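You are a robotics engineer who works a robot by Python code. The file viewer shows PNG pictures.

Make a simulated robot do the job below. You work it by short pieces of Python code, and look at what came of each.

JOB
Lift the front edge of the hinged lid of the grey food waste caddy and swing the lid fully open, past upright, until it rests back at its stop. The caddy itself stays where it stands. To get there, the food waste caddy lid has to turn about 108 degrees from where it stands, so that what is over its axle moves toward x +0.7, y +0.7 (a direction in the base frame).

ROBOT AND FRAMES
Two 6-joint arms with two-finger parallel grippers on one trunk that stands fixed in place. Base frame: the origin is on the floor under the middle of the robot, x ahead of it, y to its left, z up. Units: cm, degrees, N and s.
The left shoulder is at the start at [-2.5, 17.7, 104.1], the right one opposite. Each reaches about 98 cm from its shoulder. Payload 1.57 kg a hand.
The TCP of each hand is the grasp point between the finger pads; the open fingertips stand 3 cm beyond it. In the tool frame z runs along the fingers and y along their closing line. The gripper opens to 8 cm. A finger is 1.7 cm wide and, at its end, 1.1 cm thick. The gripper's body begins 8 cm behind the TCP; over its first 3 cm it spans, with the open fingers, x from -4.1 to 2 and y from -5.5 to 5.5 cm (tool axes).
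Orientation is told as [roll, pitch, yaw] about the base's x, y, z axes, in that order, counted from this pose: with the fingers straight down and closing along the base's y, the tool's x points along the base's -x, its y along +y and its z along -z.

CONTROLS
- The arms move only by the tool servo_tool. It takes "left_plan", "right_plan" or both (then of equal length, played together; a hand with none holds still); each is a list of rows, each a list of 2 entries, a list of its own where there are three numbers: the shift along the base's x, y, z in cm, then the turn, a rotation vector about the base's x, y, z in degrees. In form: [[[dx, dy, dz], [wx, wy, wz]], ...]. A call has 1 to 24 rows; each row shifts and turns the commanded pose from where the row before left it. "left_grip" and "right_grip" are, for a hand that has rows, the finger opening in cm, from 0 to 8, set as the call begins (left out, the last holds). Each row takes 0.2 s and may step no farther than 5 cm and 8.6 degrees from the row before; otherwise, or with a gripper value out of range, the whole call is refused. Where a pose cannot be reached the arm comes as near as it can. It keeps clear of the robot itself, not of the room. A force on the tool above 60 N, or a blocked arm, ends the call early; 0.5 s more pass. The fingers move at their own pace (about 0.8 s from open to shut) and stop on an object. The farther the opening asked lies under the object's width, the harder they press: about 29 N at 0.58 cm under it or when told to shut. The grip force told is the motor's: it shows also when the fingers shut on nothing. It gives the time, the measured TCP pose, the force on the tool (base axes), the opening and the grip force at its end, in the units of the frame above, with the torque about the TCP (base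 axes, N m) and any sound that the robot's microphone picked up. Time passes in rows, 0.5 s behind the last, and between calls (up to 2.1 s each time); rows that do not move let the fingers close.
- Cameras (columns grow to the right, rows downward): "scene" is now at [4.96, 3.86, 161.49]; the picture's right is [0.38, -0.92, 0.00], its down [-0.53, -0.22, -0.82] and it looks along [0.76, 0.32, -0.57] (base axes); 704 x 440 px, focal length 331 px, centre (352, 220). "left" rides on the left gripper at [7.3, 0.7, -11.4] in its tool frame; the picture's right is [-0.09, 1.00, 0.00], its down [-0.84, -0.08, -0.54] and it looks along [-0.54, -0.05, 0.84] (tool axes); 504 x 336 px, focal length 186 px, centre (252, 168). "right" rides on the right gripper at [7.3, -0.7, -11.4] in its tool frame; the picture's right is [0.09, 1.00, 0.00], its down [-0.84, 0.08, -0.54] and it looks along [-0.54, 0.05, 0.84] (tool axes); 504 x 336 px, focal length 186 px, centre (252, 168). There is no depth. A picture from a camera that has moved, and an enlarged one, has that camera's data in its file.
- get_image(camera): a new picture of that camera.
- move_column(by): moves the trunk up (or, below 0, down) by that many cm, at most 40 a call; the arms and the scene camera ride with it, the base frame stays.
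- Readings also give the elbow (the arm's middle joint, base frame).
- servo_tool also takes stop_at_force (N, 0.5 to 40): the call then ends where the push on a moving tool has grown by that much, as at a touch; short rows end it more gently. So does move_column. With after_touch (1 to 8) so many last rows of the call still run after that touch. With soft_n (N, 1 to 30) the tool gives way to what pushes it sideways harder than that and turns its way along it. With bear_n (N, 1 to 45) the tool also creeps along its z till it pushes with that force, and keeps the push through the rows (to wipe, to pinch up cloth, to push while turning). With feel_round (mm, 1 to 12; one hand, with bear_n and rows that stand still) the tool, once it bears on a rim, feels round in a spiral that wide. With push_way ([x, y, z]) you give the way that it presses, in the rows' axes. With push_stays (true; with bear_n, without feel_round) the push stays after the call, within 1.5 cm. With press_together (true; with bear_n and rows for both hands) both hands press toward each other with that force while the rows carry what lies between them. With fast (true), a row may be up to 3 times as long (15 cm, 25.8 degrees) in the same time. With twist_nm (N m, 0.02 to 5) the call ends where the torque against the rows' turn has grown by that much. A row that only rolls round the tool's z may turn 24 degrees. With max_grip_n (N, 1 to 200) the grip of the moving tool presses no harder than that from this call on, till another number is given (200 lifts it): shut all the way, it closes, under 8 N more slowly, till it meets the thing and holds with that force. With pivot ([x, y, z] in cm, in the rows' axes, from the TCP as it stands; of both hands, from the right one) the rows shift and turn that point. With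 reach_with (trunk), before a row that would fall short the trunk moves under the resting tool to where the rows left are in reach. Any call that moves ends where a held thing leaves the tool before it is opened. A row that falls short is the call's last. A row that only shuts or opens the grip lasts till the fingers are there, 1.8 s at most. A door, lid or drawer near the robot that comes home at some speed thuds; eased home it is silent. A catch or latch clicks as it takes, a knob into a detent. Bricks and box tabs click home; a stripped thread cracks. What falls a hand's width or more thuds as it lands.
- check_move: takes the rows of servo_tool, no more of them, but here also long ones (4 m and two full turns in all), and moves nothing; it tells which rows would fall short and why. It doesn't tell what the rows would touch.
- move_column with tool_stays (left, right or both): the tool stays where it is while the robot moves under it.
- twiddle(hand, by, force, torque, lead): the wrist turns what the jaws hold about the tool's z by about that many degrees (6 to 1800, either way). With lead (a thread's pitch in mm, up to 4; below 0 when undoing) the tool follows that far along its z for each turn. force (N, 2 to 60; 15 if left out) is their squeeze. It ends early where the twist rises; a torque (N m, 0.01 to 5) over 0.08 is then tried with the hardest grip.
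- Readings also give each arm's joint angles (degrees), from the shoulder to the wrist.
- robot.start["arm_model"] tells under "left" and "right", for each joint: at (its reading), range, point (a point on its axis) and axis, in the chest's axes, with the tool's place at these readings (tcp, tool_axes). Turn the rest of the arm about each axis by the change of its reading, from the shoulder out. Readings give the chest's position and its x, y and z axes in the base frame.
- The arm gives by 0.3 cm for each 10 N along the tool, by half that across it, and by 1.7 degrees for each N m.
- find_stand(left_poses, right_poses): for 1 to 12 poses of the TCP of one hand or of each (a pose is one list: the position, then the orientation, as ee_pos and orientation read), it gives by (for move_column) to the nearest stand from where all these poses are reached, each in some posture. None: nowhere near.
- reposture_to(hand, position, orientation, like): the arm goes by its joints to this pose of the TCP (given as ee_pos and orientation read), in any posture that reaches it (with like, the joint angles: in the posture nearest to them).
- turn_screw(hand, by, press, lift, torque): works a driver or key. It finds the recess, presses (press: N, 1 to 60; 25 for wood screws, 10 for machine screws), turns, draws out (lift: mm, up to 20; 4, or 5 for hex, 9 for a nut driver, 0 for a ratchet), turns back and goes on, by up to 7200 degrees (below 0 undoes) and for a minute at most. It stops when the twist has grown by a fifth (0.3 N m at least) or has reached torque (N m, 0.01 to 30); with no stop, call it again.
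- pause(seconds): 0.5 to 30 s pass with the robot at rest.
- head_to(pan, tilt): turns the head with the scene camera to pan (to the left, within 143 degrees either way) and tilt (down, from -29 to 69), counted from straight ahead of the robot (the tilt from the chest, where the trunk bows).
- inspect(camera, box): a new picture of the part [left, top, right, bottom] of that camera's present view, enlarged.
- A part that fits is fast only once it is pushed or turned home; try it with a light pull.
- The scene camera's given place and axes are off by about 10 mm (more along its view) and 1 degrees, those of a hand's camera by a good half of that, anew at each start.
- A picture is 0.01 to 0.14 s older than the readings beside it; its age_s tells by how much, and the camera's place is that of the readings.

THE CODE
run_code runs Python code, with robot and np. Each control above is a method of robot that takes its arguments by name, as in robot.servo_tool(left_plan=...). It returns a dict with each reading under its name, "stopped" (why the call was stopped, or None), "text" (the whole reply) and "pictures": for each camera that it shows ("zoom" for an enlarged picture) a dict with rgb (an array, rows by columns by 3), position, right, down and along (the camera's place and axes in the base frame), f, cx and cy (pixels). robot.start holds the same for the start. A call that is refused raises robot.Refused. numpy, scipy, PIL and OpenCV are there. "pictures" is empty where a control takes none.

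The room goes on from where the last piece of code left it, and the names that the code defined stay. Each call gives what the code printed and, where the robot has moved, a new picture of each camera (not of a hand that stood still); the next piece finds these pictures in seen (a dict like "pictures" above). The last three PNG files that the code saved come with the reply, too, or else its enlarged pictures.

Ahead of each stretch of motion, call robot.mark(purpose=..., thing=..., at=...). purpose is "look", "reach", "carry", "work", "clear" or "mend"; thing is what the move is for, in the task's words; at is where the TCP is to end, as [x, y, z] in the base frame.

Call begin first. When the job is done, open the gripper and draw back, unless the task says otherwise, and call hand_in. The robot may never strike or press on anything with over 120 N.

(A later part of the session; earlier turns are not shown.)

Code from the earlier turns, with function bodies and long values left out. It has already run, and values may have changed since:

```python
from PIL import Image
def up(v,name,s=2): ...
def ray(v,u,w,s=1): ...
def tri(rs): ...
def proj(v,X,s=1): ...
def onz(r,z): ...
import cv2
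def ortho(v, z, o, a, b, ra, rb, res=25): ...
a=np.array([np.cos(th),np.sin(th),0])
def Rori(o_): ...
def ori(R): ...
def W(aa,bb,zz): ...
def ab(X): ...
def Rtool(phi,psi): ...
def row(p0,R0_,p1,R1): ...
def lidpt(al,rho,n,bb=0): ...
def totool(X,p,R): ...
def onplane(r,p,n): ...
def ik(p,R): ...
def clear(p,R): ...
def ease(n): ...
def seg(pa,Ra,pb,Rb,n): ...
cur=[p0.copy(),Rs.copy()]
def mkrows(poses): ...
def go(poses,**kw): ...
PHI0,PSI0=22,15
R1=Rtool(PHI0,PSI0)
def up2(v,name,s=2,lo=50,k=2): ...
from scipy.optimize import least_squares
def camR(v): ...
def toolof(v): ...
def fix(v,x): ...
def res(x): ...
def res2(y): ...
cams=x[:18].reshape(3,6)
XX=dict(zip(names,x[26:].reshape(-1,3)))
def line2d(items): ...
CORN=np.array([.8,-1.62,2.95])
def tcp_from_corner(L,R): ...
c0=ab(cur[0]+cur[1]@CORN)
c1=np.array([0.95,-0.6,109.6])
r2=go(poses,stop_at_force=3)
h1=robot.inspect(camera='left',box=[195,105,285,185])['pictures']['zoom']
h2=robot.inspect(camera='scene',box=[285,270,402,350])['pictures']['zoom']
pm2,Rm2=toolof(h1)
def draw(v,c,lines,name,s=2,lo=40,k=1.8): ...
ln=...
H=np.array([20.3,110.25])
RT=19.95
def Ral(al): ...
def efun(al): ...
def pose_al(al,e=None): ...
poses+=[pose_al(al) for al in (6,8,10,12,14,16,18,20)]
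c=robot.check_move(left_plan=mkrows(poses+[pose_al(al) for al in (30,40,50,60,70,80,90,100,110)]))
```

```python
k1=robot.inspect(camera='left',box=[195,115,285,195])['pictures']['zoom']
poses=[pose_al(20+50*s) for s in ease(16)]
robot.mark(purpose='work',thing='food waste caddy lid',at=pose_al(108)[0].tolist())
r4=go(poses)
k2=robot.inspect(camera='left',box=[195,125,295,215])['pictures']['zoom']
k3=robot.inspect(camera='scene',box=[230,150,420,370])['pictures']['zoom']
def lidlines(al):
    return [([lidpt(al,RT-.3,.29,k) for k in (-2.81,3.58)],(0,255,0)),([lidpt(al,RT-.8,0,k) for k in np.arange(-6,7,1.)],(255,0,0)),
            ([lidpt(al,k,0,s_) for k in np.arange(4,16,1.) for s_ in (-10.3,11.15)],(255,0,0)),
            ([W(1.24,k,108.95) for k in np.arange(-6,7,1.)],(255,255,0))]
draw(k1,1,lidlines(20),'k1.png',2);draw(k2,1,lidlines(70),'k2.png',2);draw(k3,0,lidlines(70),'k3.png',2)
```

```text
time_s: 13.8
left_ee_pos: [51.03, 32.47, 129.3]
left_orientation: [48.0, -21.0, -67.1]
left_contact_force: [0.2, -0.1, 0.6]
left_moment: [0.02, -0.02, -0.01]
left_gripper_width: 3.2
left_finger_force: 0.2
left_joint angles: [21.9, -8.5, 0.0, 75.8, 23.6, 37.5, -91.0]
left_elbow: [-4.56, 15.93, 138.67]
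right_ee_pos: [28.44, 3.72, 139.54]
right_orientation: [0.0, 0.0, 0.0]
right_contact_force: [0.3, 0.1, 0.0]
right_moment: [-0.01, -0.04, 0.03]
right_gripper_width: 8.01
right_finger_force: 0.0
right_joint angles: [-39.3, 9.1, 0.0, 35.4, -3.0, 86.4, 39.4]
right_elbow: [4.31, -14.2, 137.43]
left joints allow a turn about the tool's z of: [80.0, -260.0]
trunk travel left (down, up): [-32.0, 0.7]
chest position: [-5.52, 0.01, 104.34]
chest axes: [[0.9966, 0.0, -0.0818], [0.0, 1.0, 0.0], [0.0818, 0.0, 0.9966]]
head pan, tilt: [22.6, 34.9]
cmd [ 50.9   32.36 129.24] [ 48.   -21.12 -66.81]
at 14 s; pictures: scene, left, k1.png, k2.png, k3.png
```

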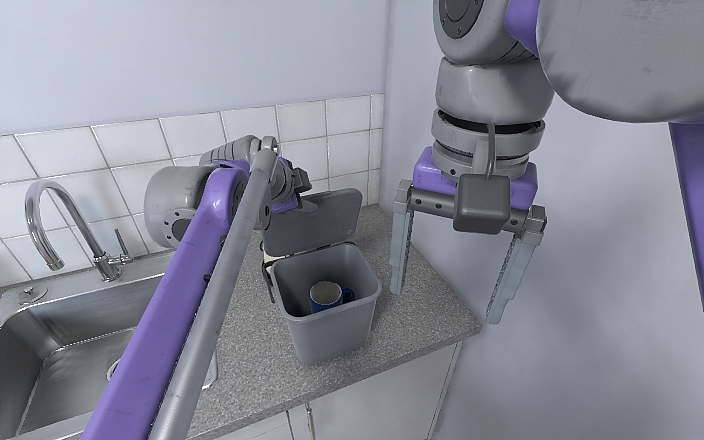

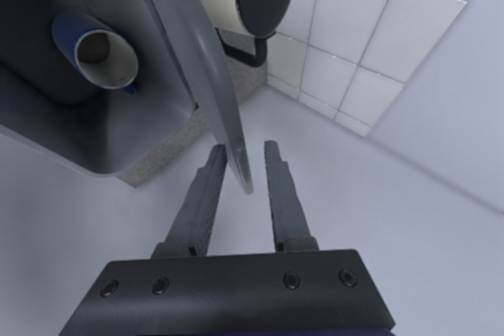

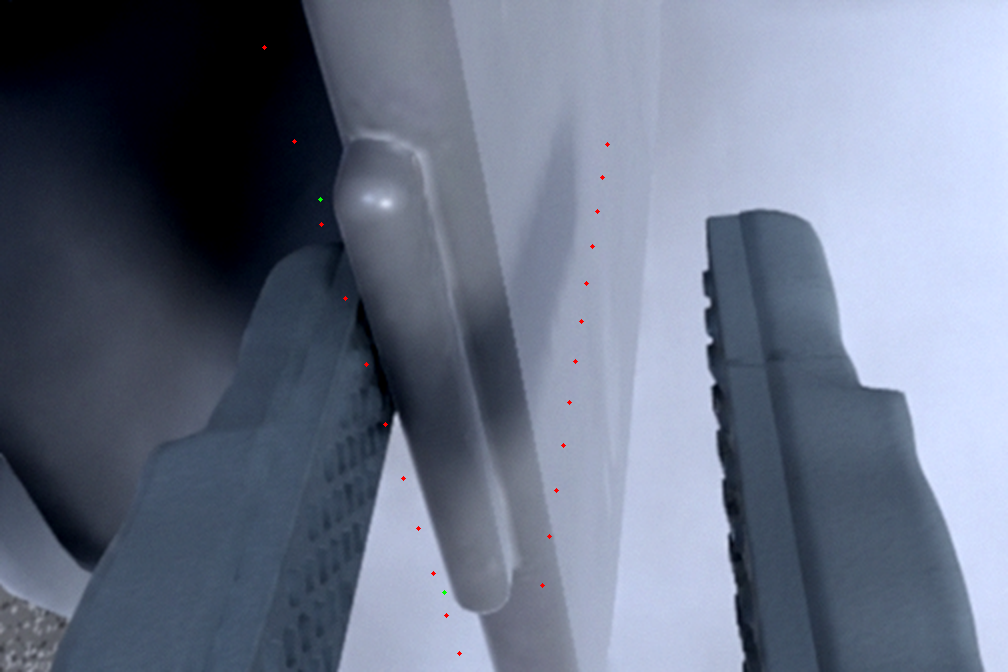

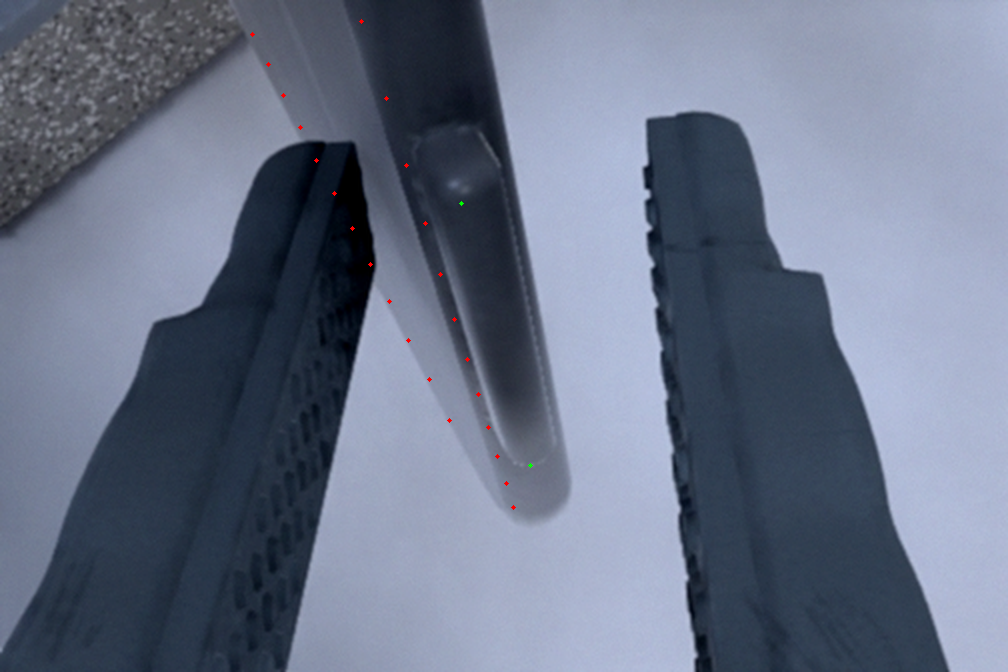

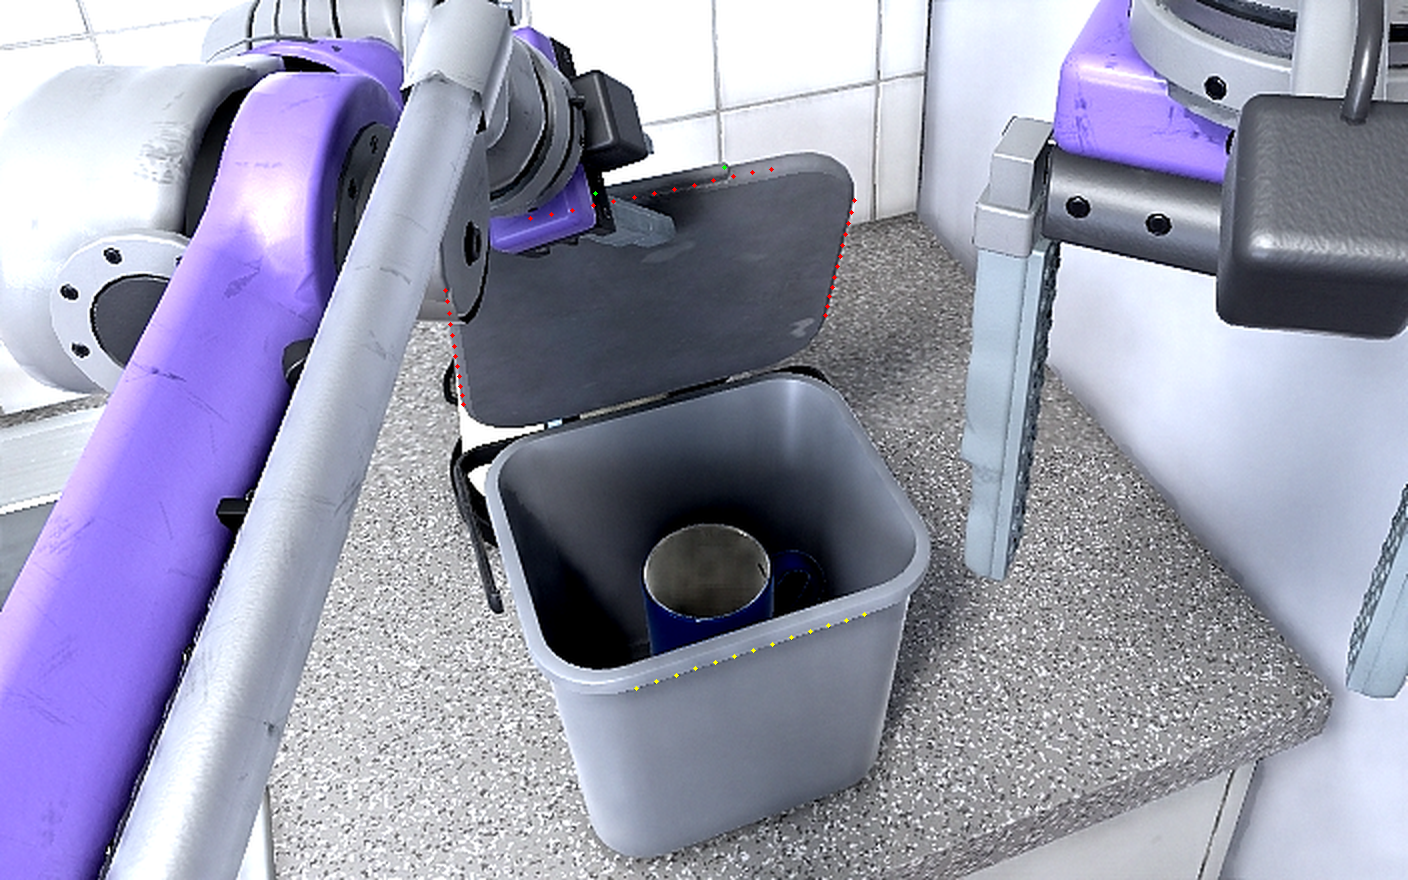

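```python
def tabfit(items):
    def f(y):
        r=[]
        for c,v,u,w,s,bb in items: r+=list((proj(fix(v,cams[c]),W(y[0],bb+y[2],y[1]),s)-[u,w])/s/v['f']/0.002)
        return r+[y[2]/0.15]
    s_=least_squares(f,[10,122,0]);return s_.x,np.abs(s_.fun).max()
t20=tabfit([(1,k1,375,195,2,-2.81),(1,k1,482,588,2,3.58)])
t70=tabfit([(1,k2,459,174,2,-2.81),(1,k2,528,441,2,3.58),(0,k3,725,170,2,3.58)])
print(t20,t70,ab(lidpt(70,RT-.3,.29)))
for t in (np.array([.64,110.54]),t20[0][:2],t70[0][:2]):
    d=t-H;print(np.linalg.norm(d),np.degrees(np.arctan2(d[1],-d[0])))
pk,Rk=toolof(k2);d=ab(pk+Rk@CORN)[[0,2]]-H;print('corner',np.linalg.norm(d),np.degrees(np.arctan2(d[1],-d[0])))
k4=robot.inspect(camera='scene',box=[258,220,375,293])['pictures']['zoom']
draw(k4,0,[([W(H[0],k,H[1]) for k in np.arange(-8,9,2.)],(255,0,0))],'k4.png',2)
k5=robot.inspect(camera='left',box=[130,0,290,150])['pictures']['zoom']
draw(k5,1,[([W(H[0],k,H[1]) for k in np.arange(-8,9,2.)],(255,0,0))],'k5.png',2)
```

```text
(array([  2.18, 117.62,   0.03]), np.float64(0.2943635801993263)) (array([ 14.1 , 128.52,   0.07]), np.float64(0.4787878527124176)) [ 13.85   0.   128.81]
19.662138744297376 0.8450951730167161
19.560124953903244 22.122455635040893
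19.2969004880718 71.24553533644676
corner 16.777281161083316 69.92441199614582
at 14 s; pictures: k4.png, k5.png
```

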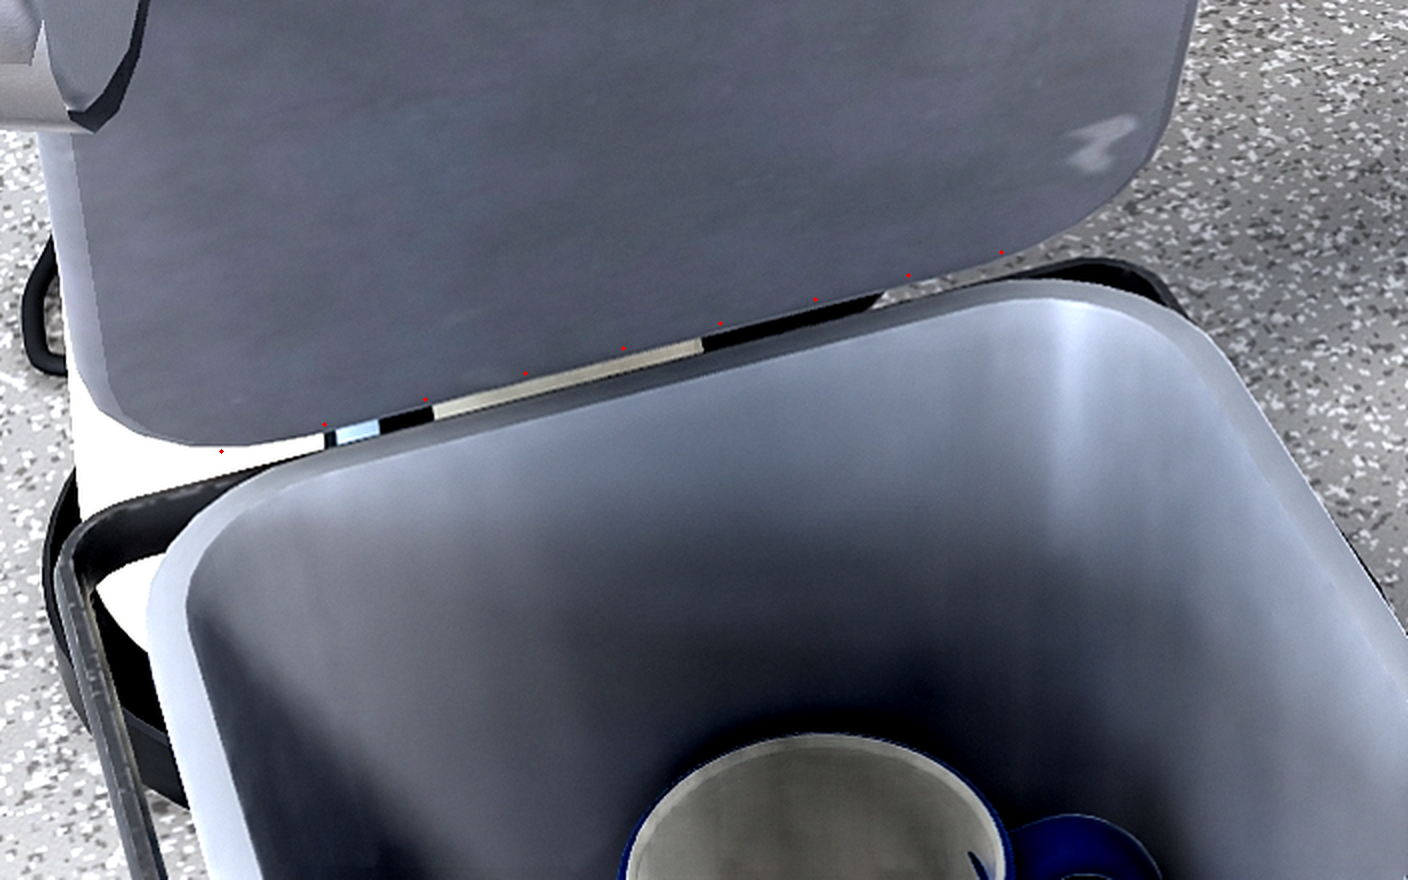

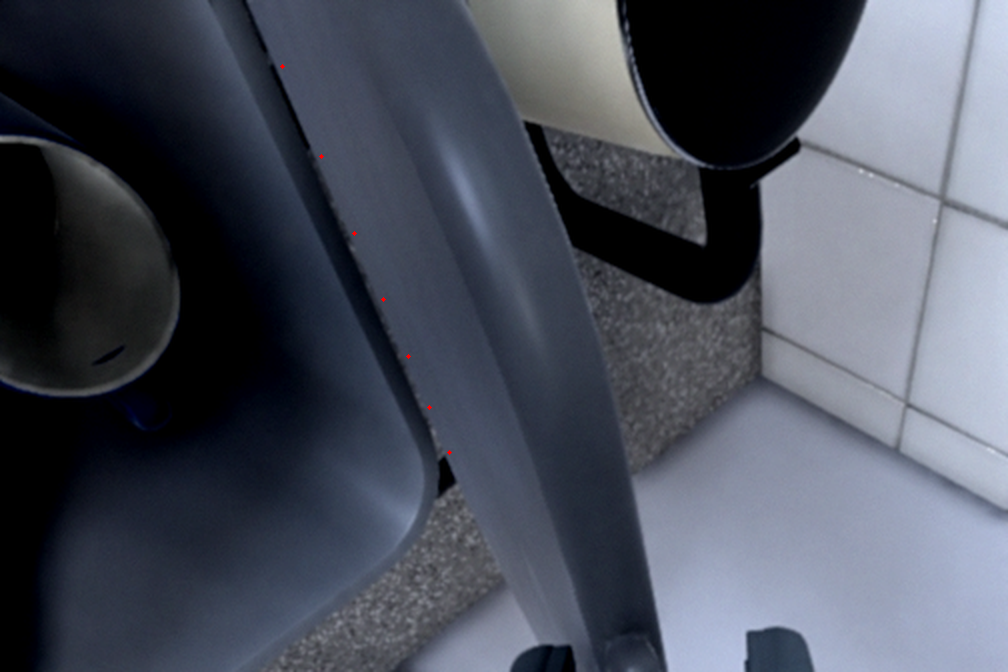

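```python
t=np.arange(1,19)/18;ss=0.25*t+0.75*(3*t*t-2*t**3)
poses=[pose_al(70+36.3*s,3.2+0.5*s) for s in ss]
robot.mark(purpose='work',thing='food waste caddy lid',at=poses[-1][0].tolist())
r5=go(poses)
m2=robot.inspect(camera='left',box=[195,110,305,210])['pictures']['zoom']
m3=robot.inspect(camera='scene',box=[230,150,420,370])['pictures']['zoom']
m4=robot.inspect(camera='right',box=[280,110,480,300])['pictures']['zoom']
draw(m2,1,lidlines(108),'m2.png',2);draw(m3,0,lidlines(108),'m3.png',2);draw(m4,2,lidlines(108),'m4.png',2)
```

```text
time_s: 17.7
left_ee_pos: [58.76, 40.31, 129.16]
left_orientation: [34.5, -25.5, -61.4]
left_contact_force: [0.1, 0.4, 0.8]
left_moment: [0.0, -0.01, 0.01]
left_gripper_width: 3.2
left_finger_force: 0.7
left_joint angles: [28.7, 16.7, 0.0, 67.3, 29.3, 51.9, -92.5]
left_elbow: [8.72, 22.31, 136.08]
right_ee_pos: [28.43, 3.74, 139.54]
right_orientation: [0.0, 0.0, 0.0]
right_contact_force: [-0.5, -0.2, -0.5]
right_moment: [0.0, -0.03, 0.01]
right_gripper_width: 8.01
right_finger_force: 0.1
right_joint angles: [-39.3, 9.1, 0.0, 35.4, -3.0, 86.3, 39.4]
right_elbow: [4.31, -14.2, 137.43]
left joints allow a turn about the tool's z of: [80.0, -260.0]
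trunk travel left (down, up): [-32.0, 0.7]
chest position: [-5.52, 0.02, 104.34]
chest axes: [[0.9966, 0.0, -0.0819], [0.0, 1.0, -0.0002], [0.0819, 0.0002, 0.9966]]
head pan, tilt: [22.6, 34.9]
cmd [ 58.72  40.18 129.21] [ 34.35 -25.49 -61.39]
at 18 s; pictures: scene, left, m2.png, m3.png, m4.png
```

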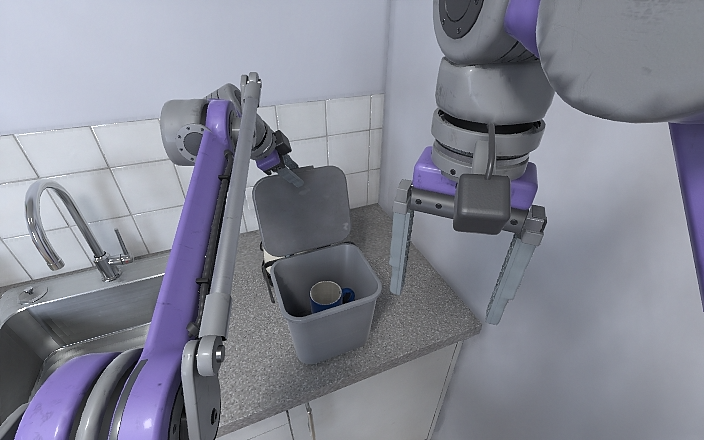

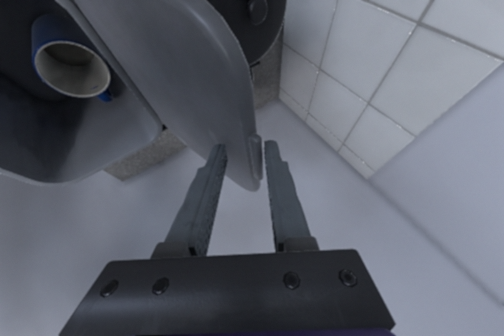

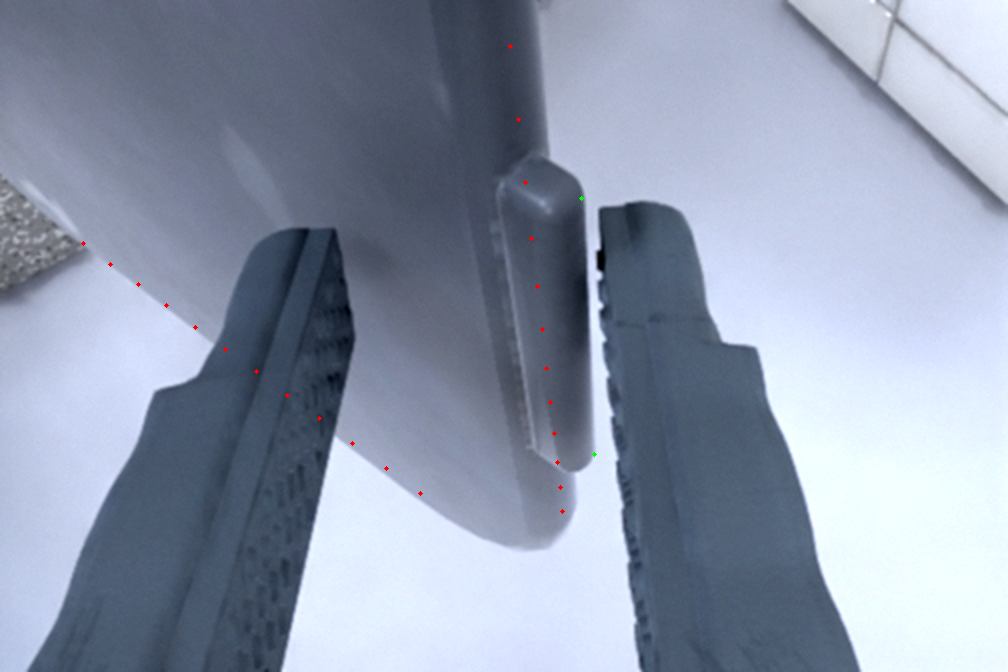

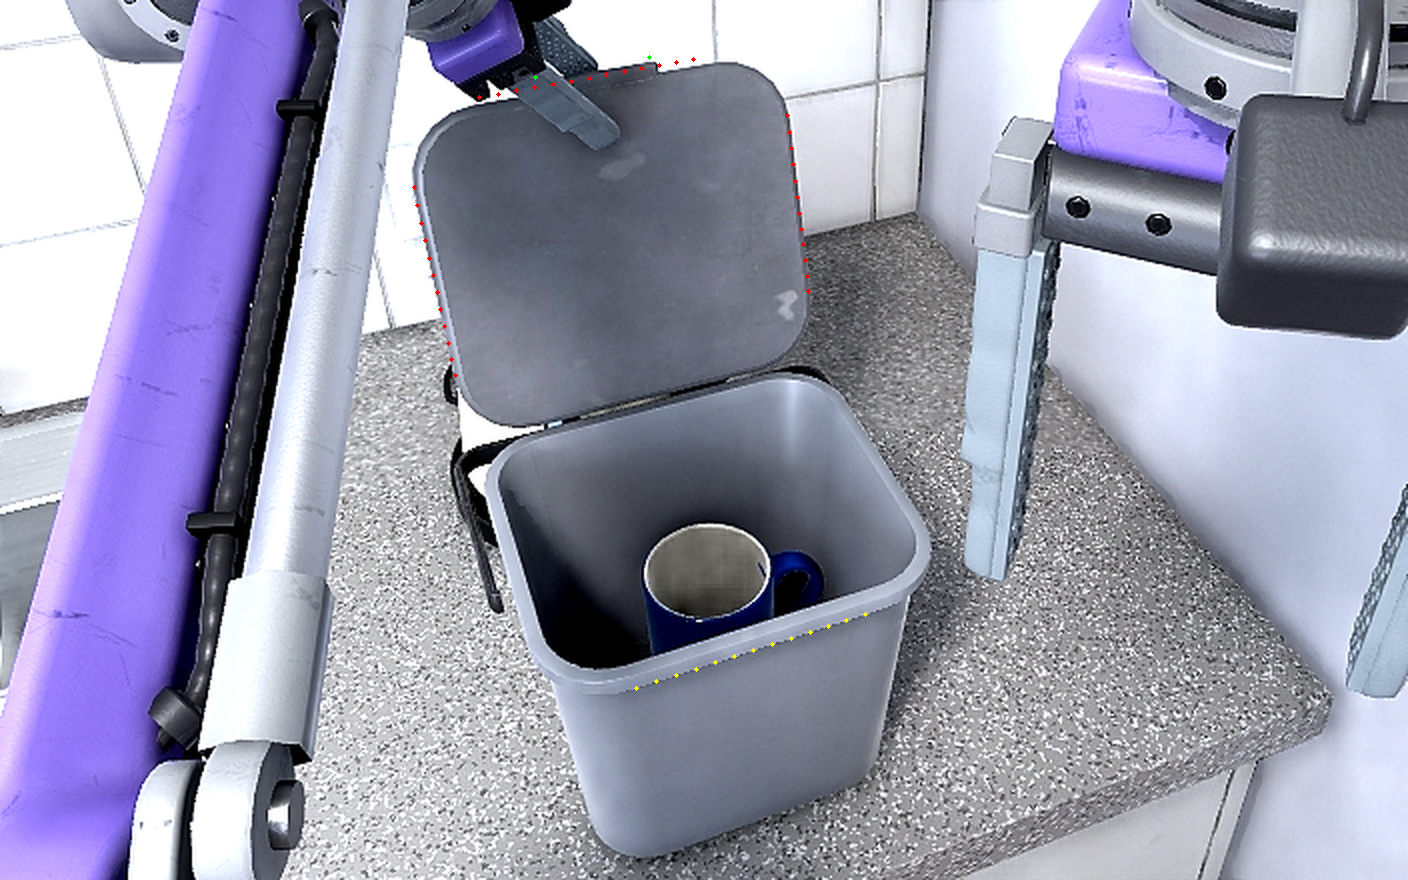

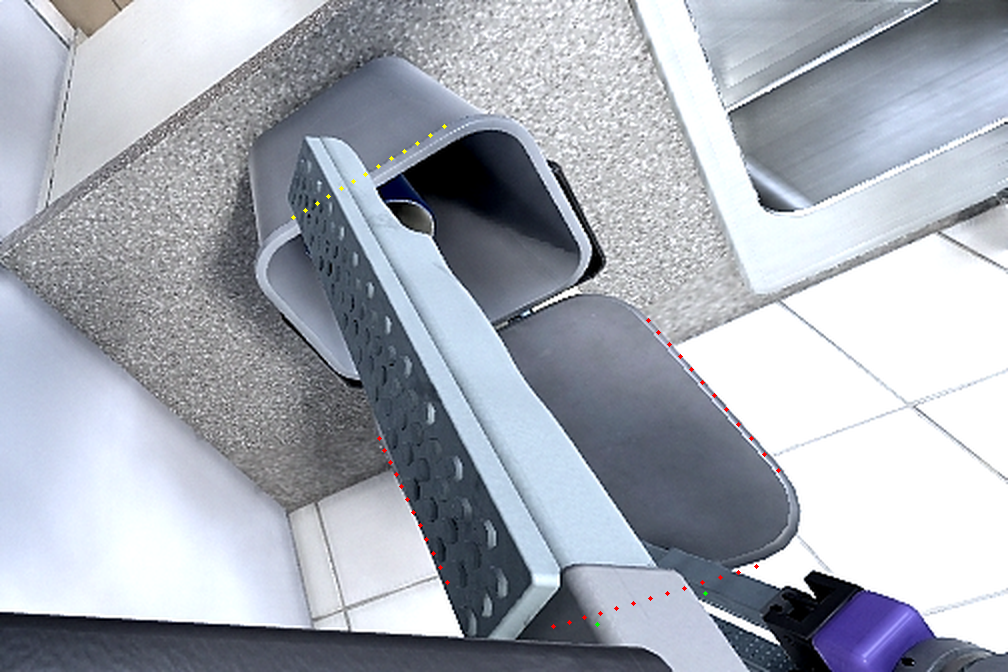

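```python
tE=tabfit([(1,m2,553,192,2,-2.81),(1,m2,574,450,2,3.58),(0,m3,650,66,2,3.58)]);print(tE)
pts=np.array([[.64,110.54],t20[0][:2],t70[0][:2],tE[0][:2]])
cf=least_squares(lambda y:np.linalg.norm(pts-y[:2],axis=1)-y[2],[20,110,19.5]);print(cf.x,cf.fun)
ang=np.degrees(np.arctan2(pts[:,1]-cf.x[1],cf.x[0]-pts[:,0]));print(ang-ang[0])
pk,Rk=toolof(m2);cc=ab(pk+Rk@CORN)[[0,2]];al=np.radians(ang[-1]-ang[0])
print('front finger gap',(pts[-1]-cc)@[np.sin(al),np.cos(al)]-0.29)
print('tab in tool',Rk.T@(W(pts[-1][0],-1.5,pts[-1][1])-pk))
```

```text
(array([ 26.45, 128.61,  -0.01]), np.float64(1.1406875100605662))
[ 20.35 109.82  19.74] [-0.02  0.03 -0.02  0.01]
[  0.    21.13  69.42 105.89]
front finger gap 0.5352129552092066
tab in tool [0.84 1.1  1.27]
at 18 s; pictures: none, as the robot has not moved
```

```python
pa,Ra=cur
t=np.arange(1,13)/12;ss=3*t*t-2*t**3
poses=[(pa-12*s*Ra[:,2]-5*s*s*a,Ra) for s in ss]
c=robot.check_move(left_plan=mkrows(poses));print(c['text'])
if 'every row is in reach' in c['text']:
    robot.mark(purpose='clear',thing='food waste caddy lid',at=poses[-1][0].tolist())
    r6=go(poses,left_grip=8)
    n3=robot.inspect(camera='scene',box=[230,150,420,370])['pictures']['zoom']
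    n2=robot.inspect(camera='left',box=[110,0,380,180])['pictures']['zoom']
    n4=robot.inspect(camera='right',box=[280,110,480,300])['pictures']['zoom']
    ex=[([W(tE[0][0],k,tE[0][1]) for k in (-2.81,3.58)],(0,255,255))]
    draw(n2,1,lidlines(108)[2:]+ex,'n2.png',2);draw(n3,0,lidlines(108)[2:]+ex,'n3.png',2);draw(n4,2,lidlines(108)[2:]+ex,'n4.png',2)
```

```text
every row is in reach
time_s: 20.4
left_ee_pos: [47.21, 37.18, 137.99]
left_orientation: [34.5, -25.5, -61.4]
left_contact_force: [-0.1, -0.3, 0.5]
left_moment: [0.01, -0.01, 0.01]
left_gripper_width: 7.98
left_finger_force: 0.1
left_joint angles: [33.6, 2.4, 0.0, 53.8, 32.5, 54.5, -97.8]
left_elbow: [1.65, 18.53, 138.23]
right_ee_pos: [28.42, 3.71, 139.54]
right_orientation: [0.0, 0.0, 0.0]
right_contact_force: [0.3, -0.2, 0.5]
right_moment: [-0.05, -0.03, 0.01]
right_gripper_width: 8.01
right_finger_force: 0.1
right_joint angles: [-39.3, 9.1, 0.0, 35.4, -3.0, 86.4, 39.4]
right_elbow: [4.31, -14.2, 137.43]
left joints allow a turn about the tool's z of: [70.0, -270.0]
trunk travel left (down, up): [-32.0, 0.7]
chest position: [-5.53, 0.01, 104.34]
chest axes: [[0.9967, 0.0, -0.0817], [0.0, 1.0, 0.0], [0.0817, 0.0, 0.9967]]
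head pan, tilt: [22.6, 34.9]
cmd [ 47.2   37.14 138.16] [ 34.35 -25.49 -61.39]
at 20 s; pictures: scene, left, n2.png, n3.png, n4.png
```

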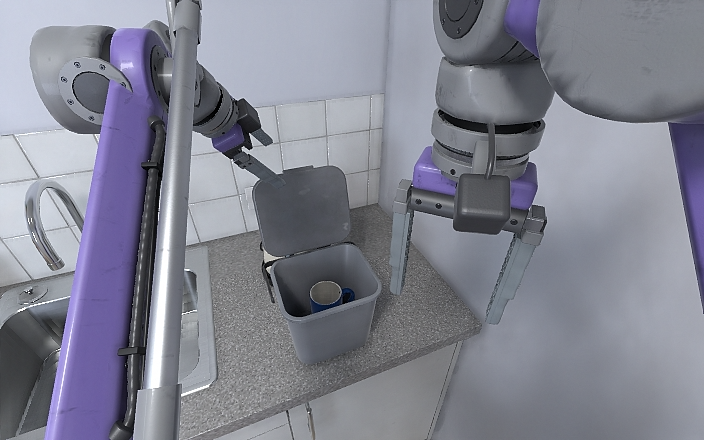

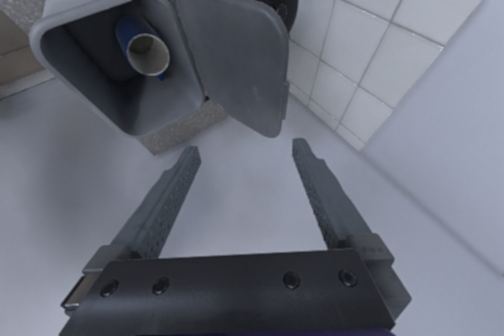

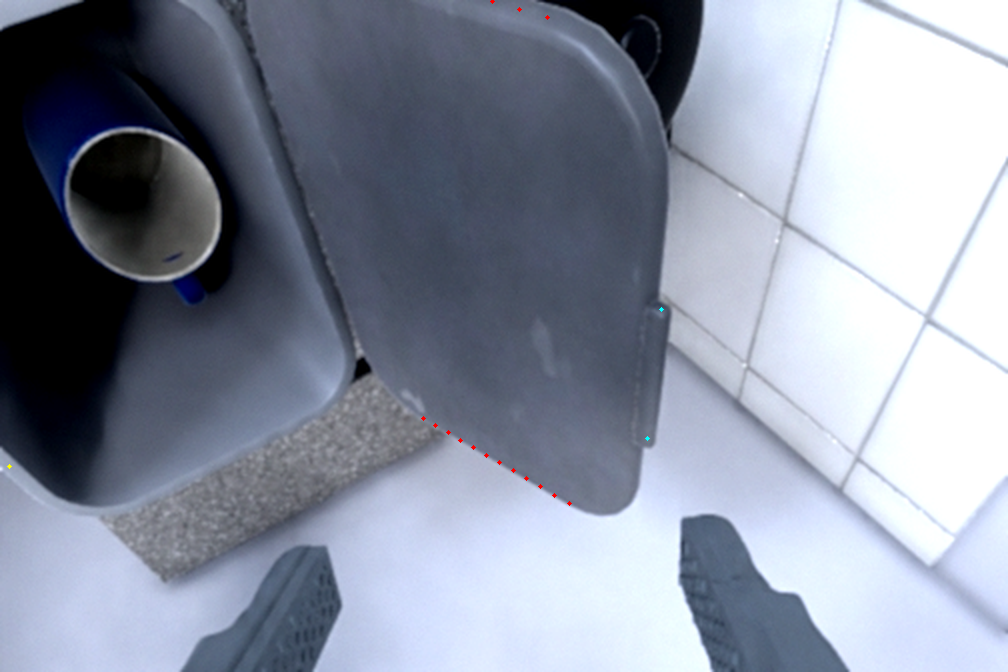

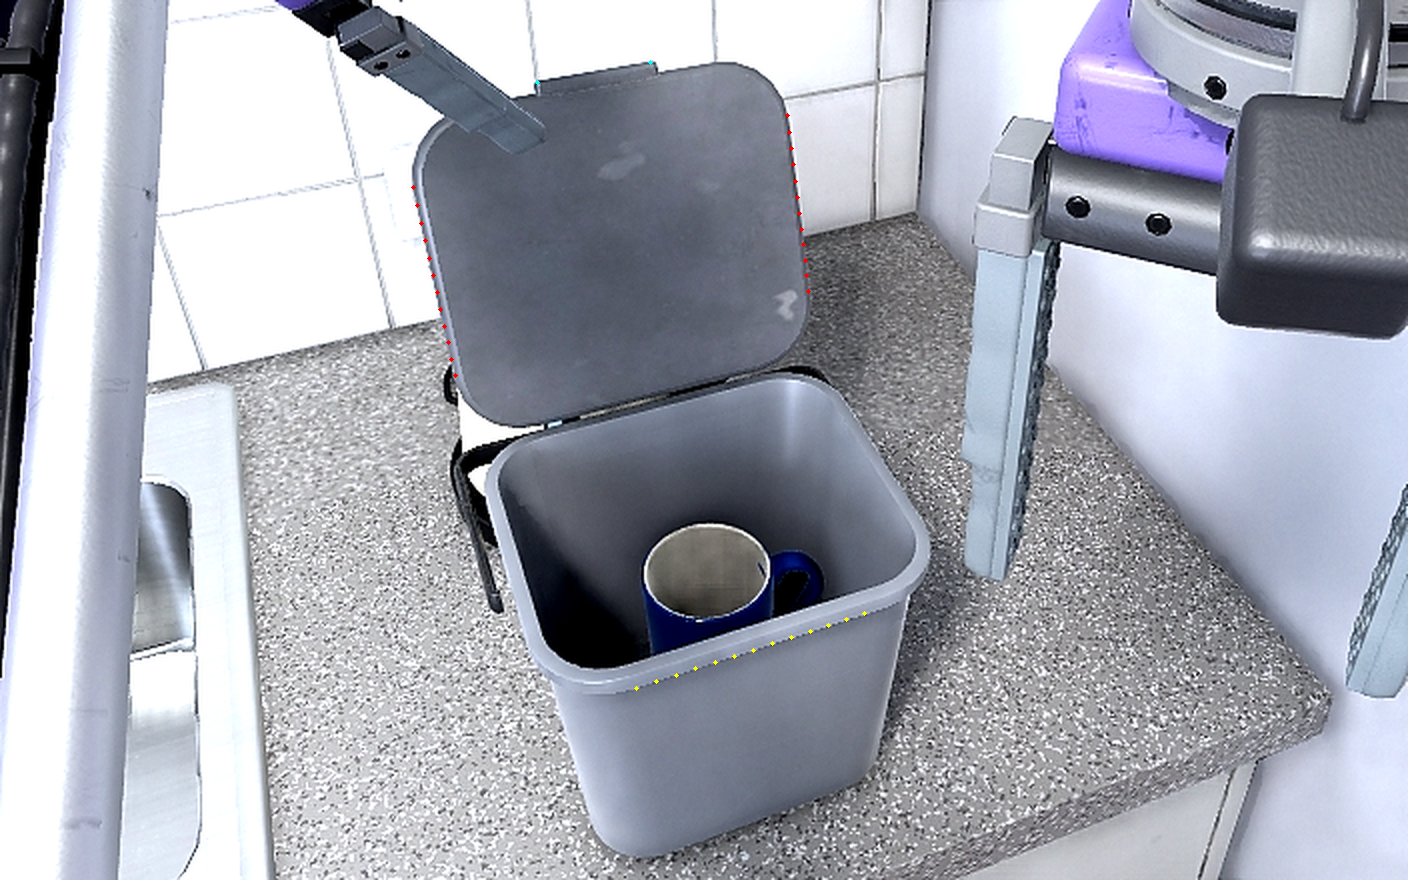

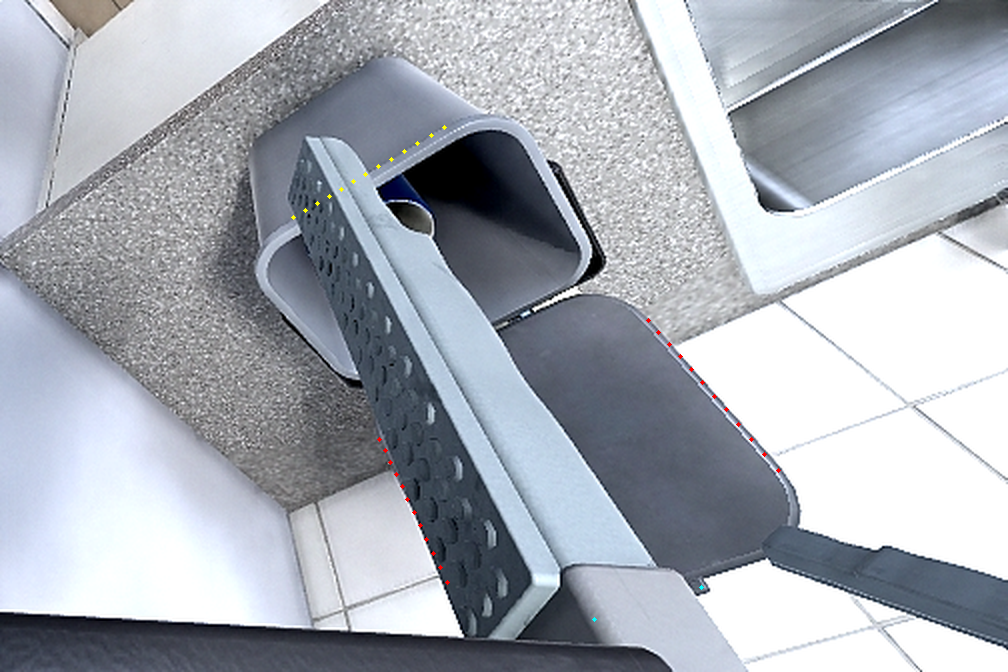

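Request:
hand_in()

```text
Handed in.
```

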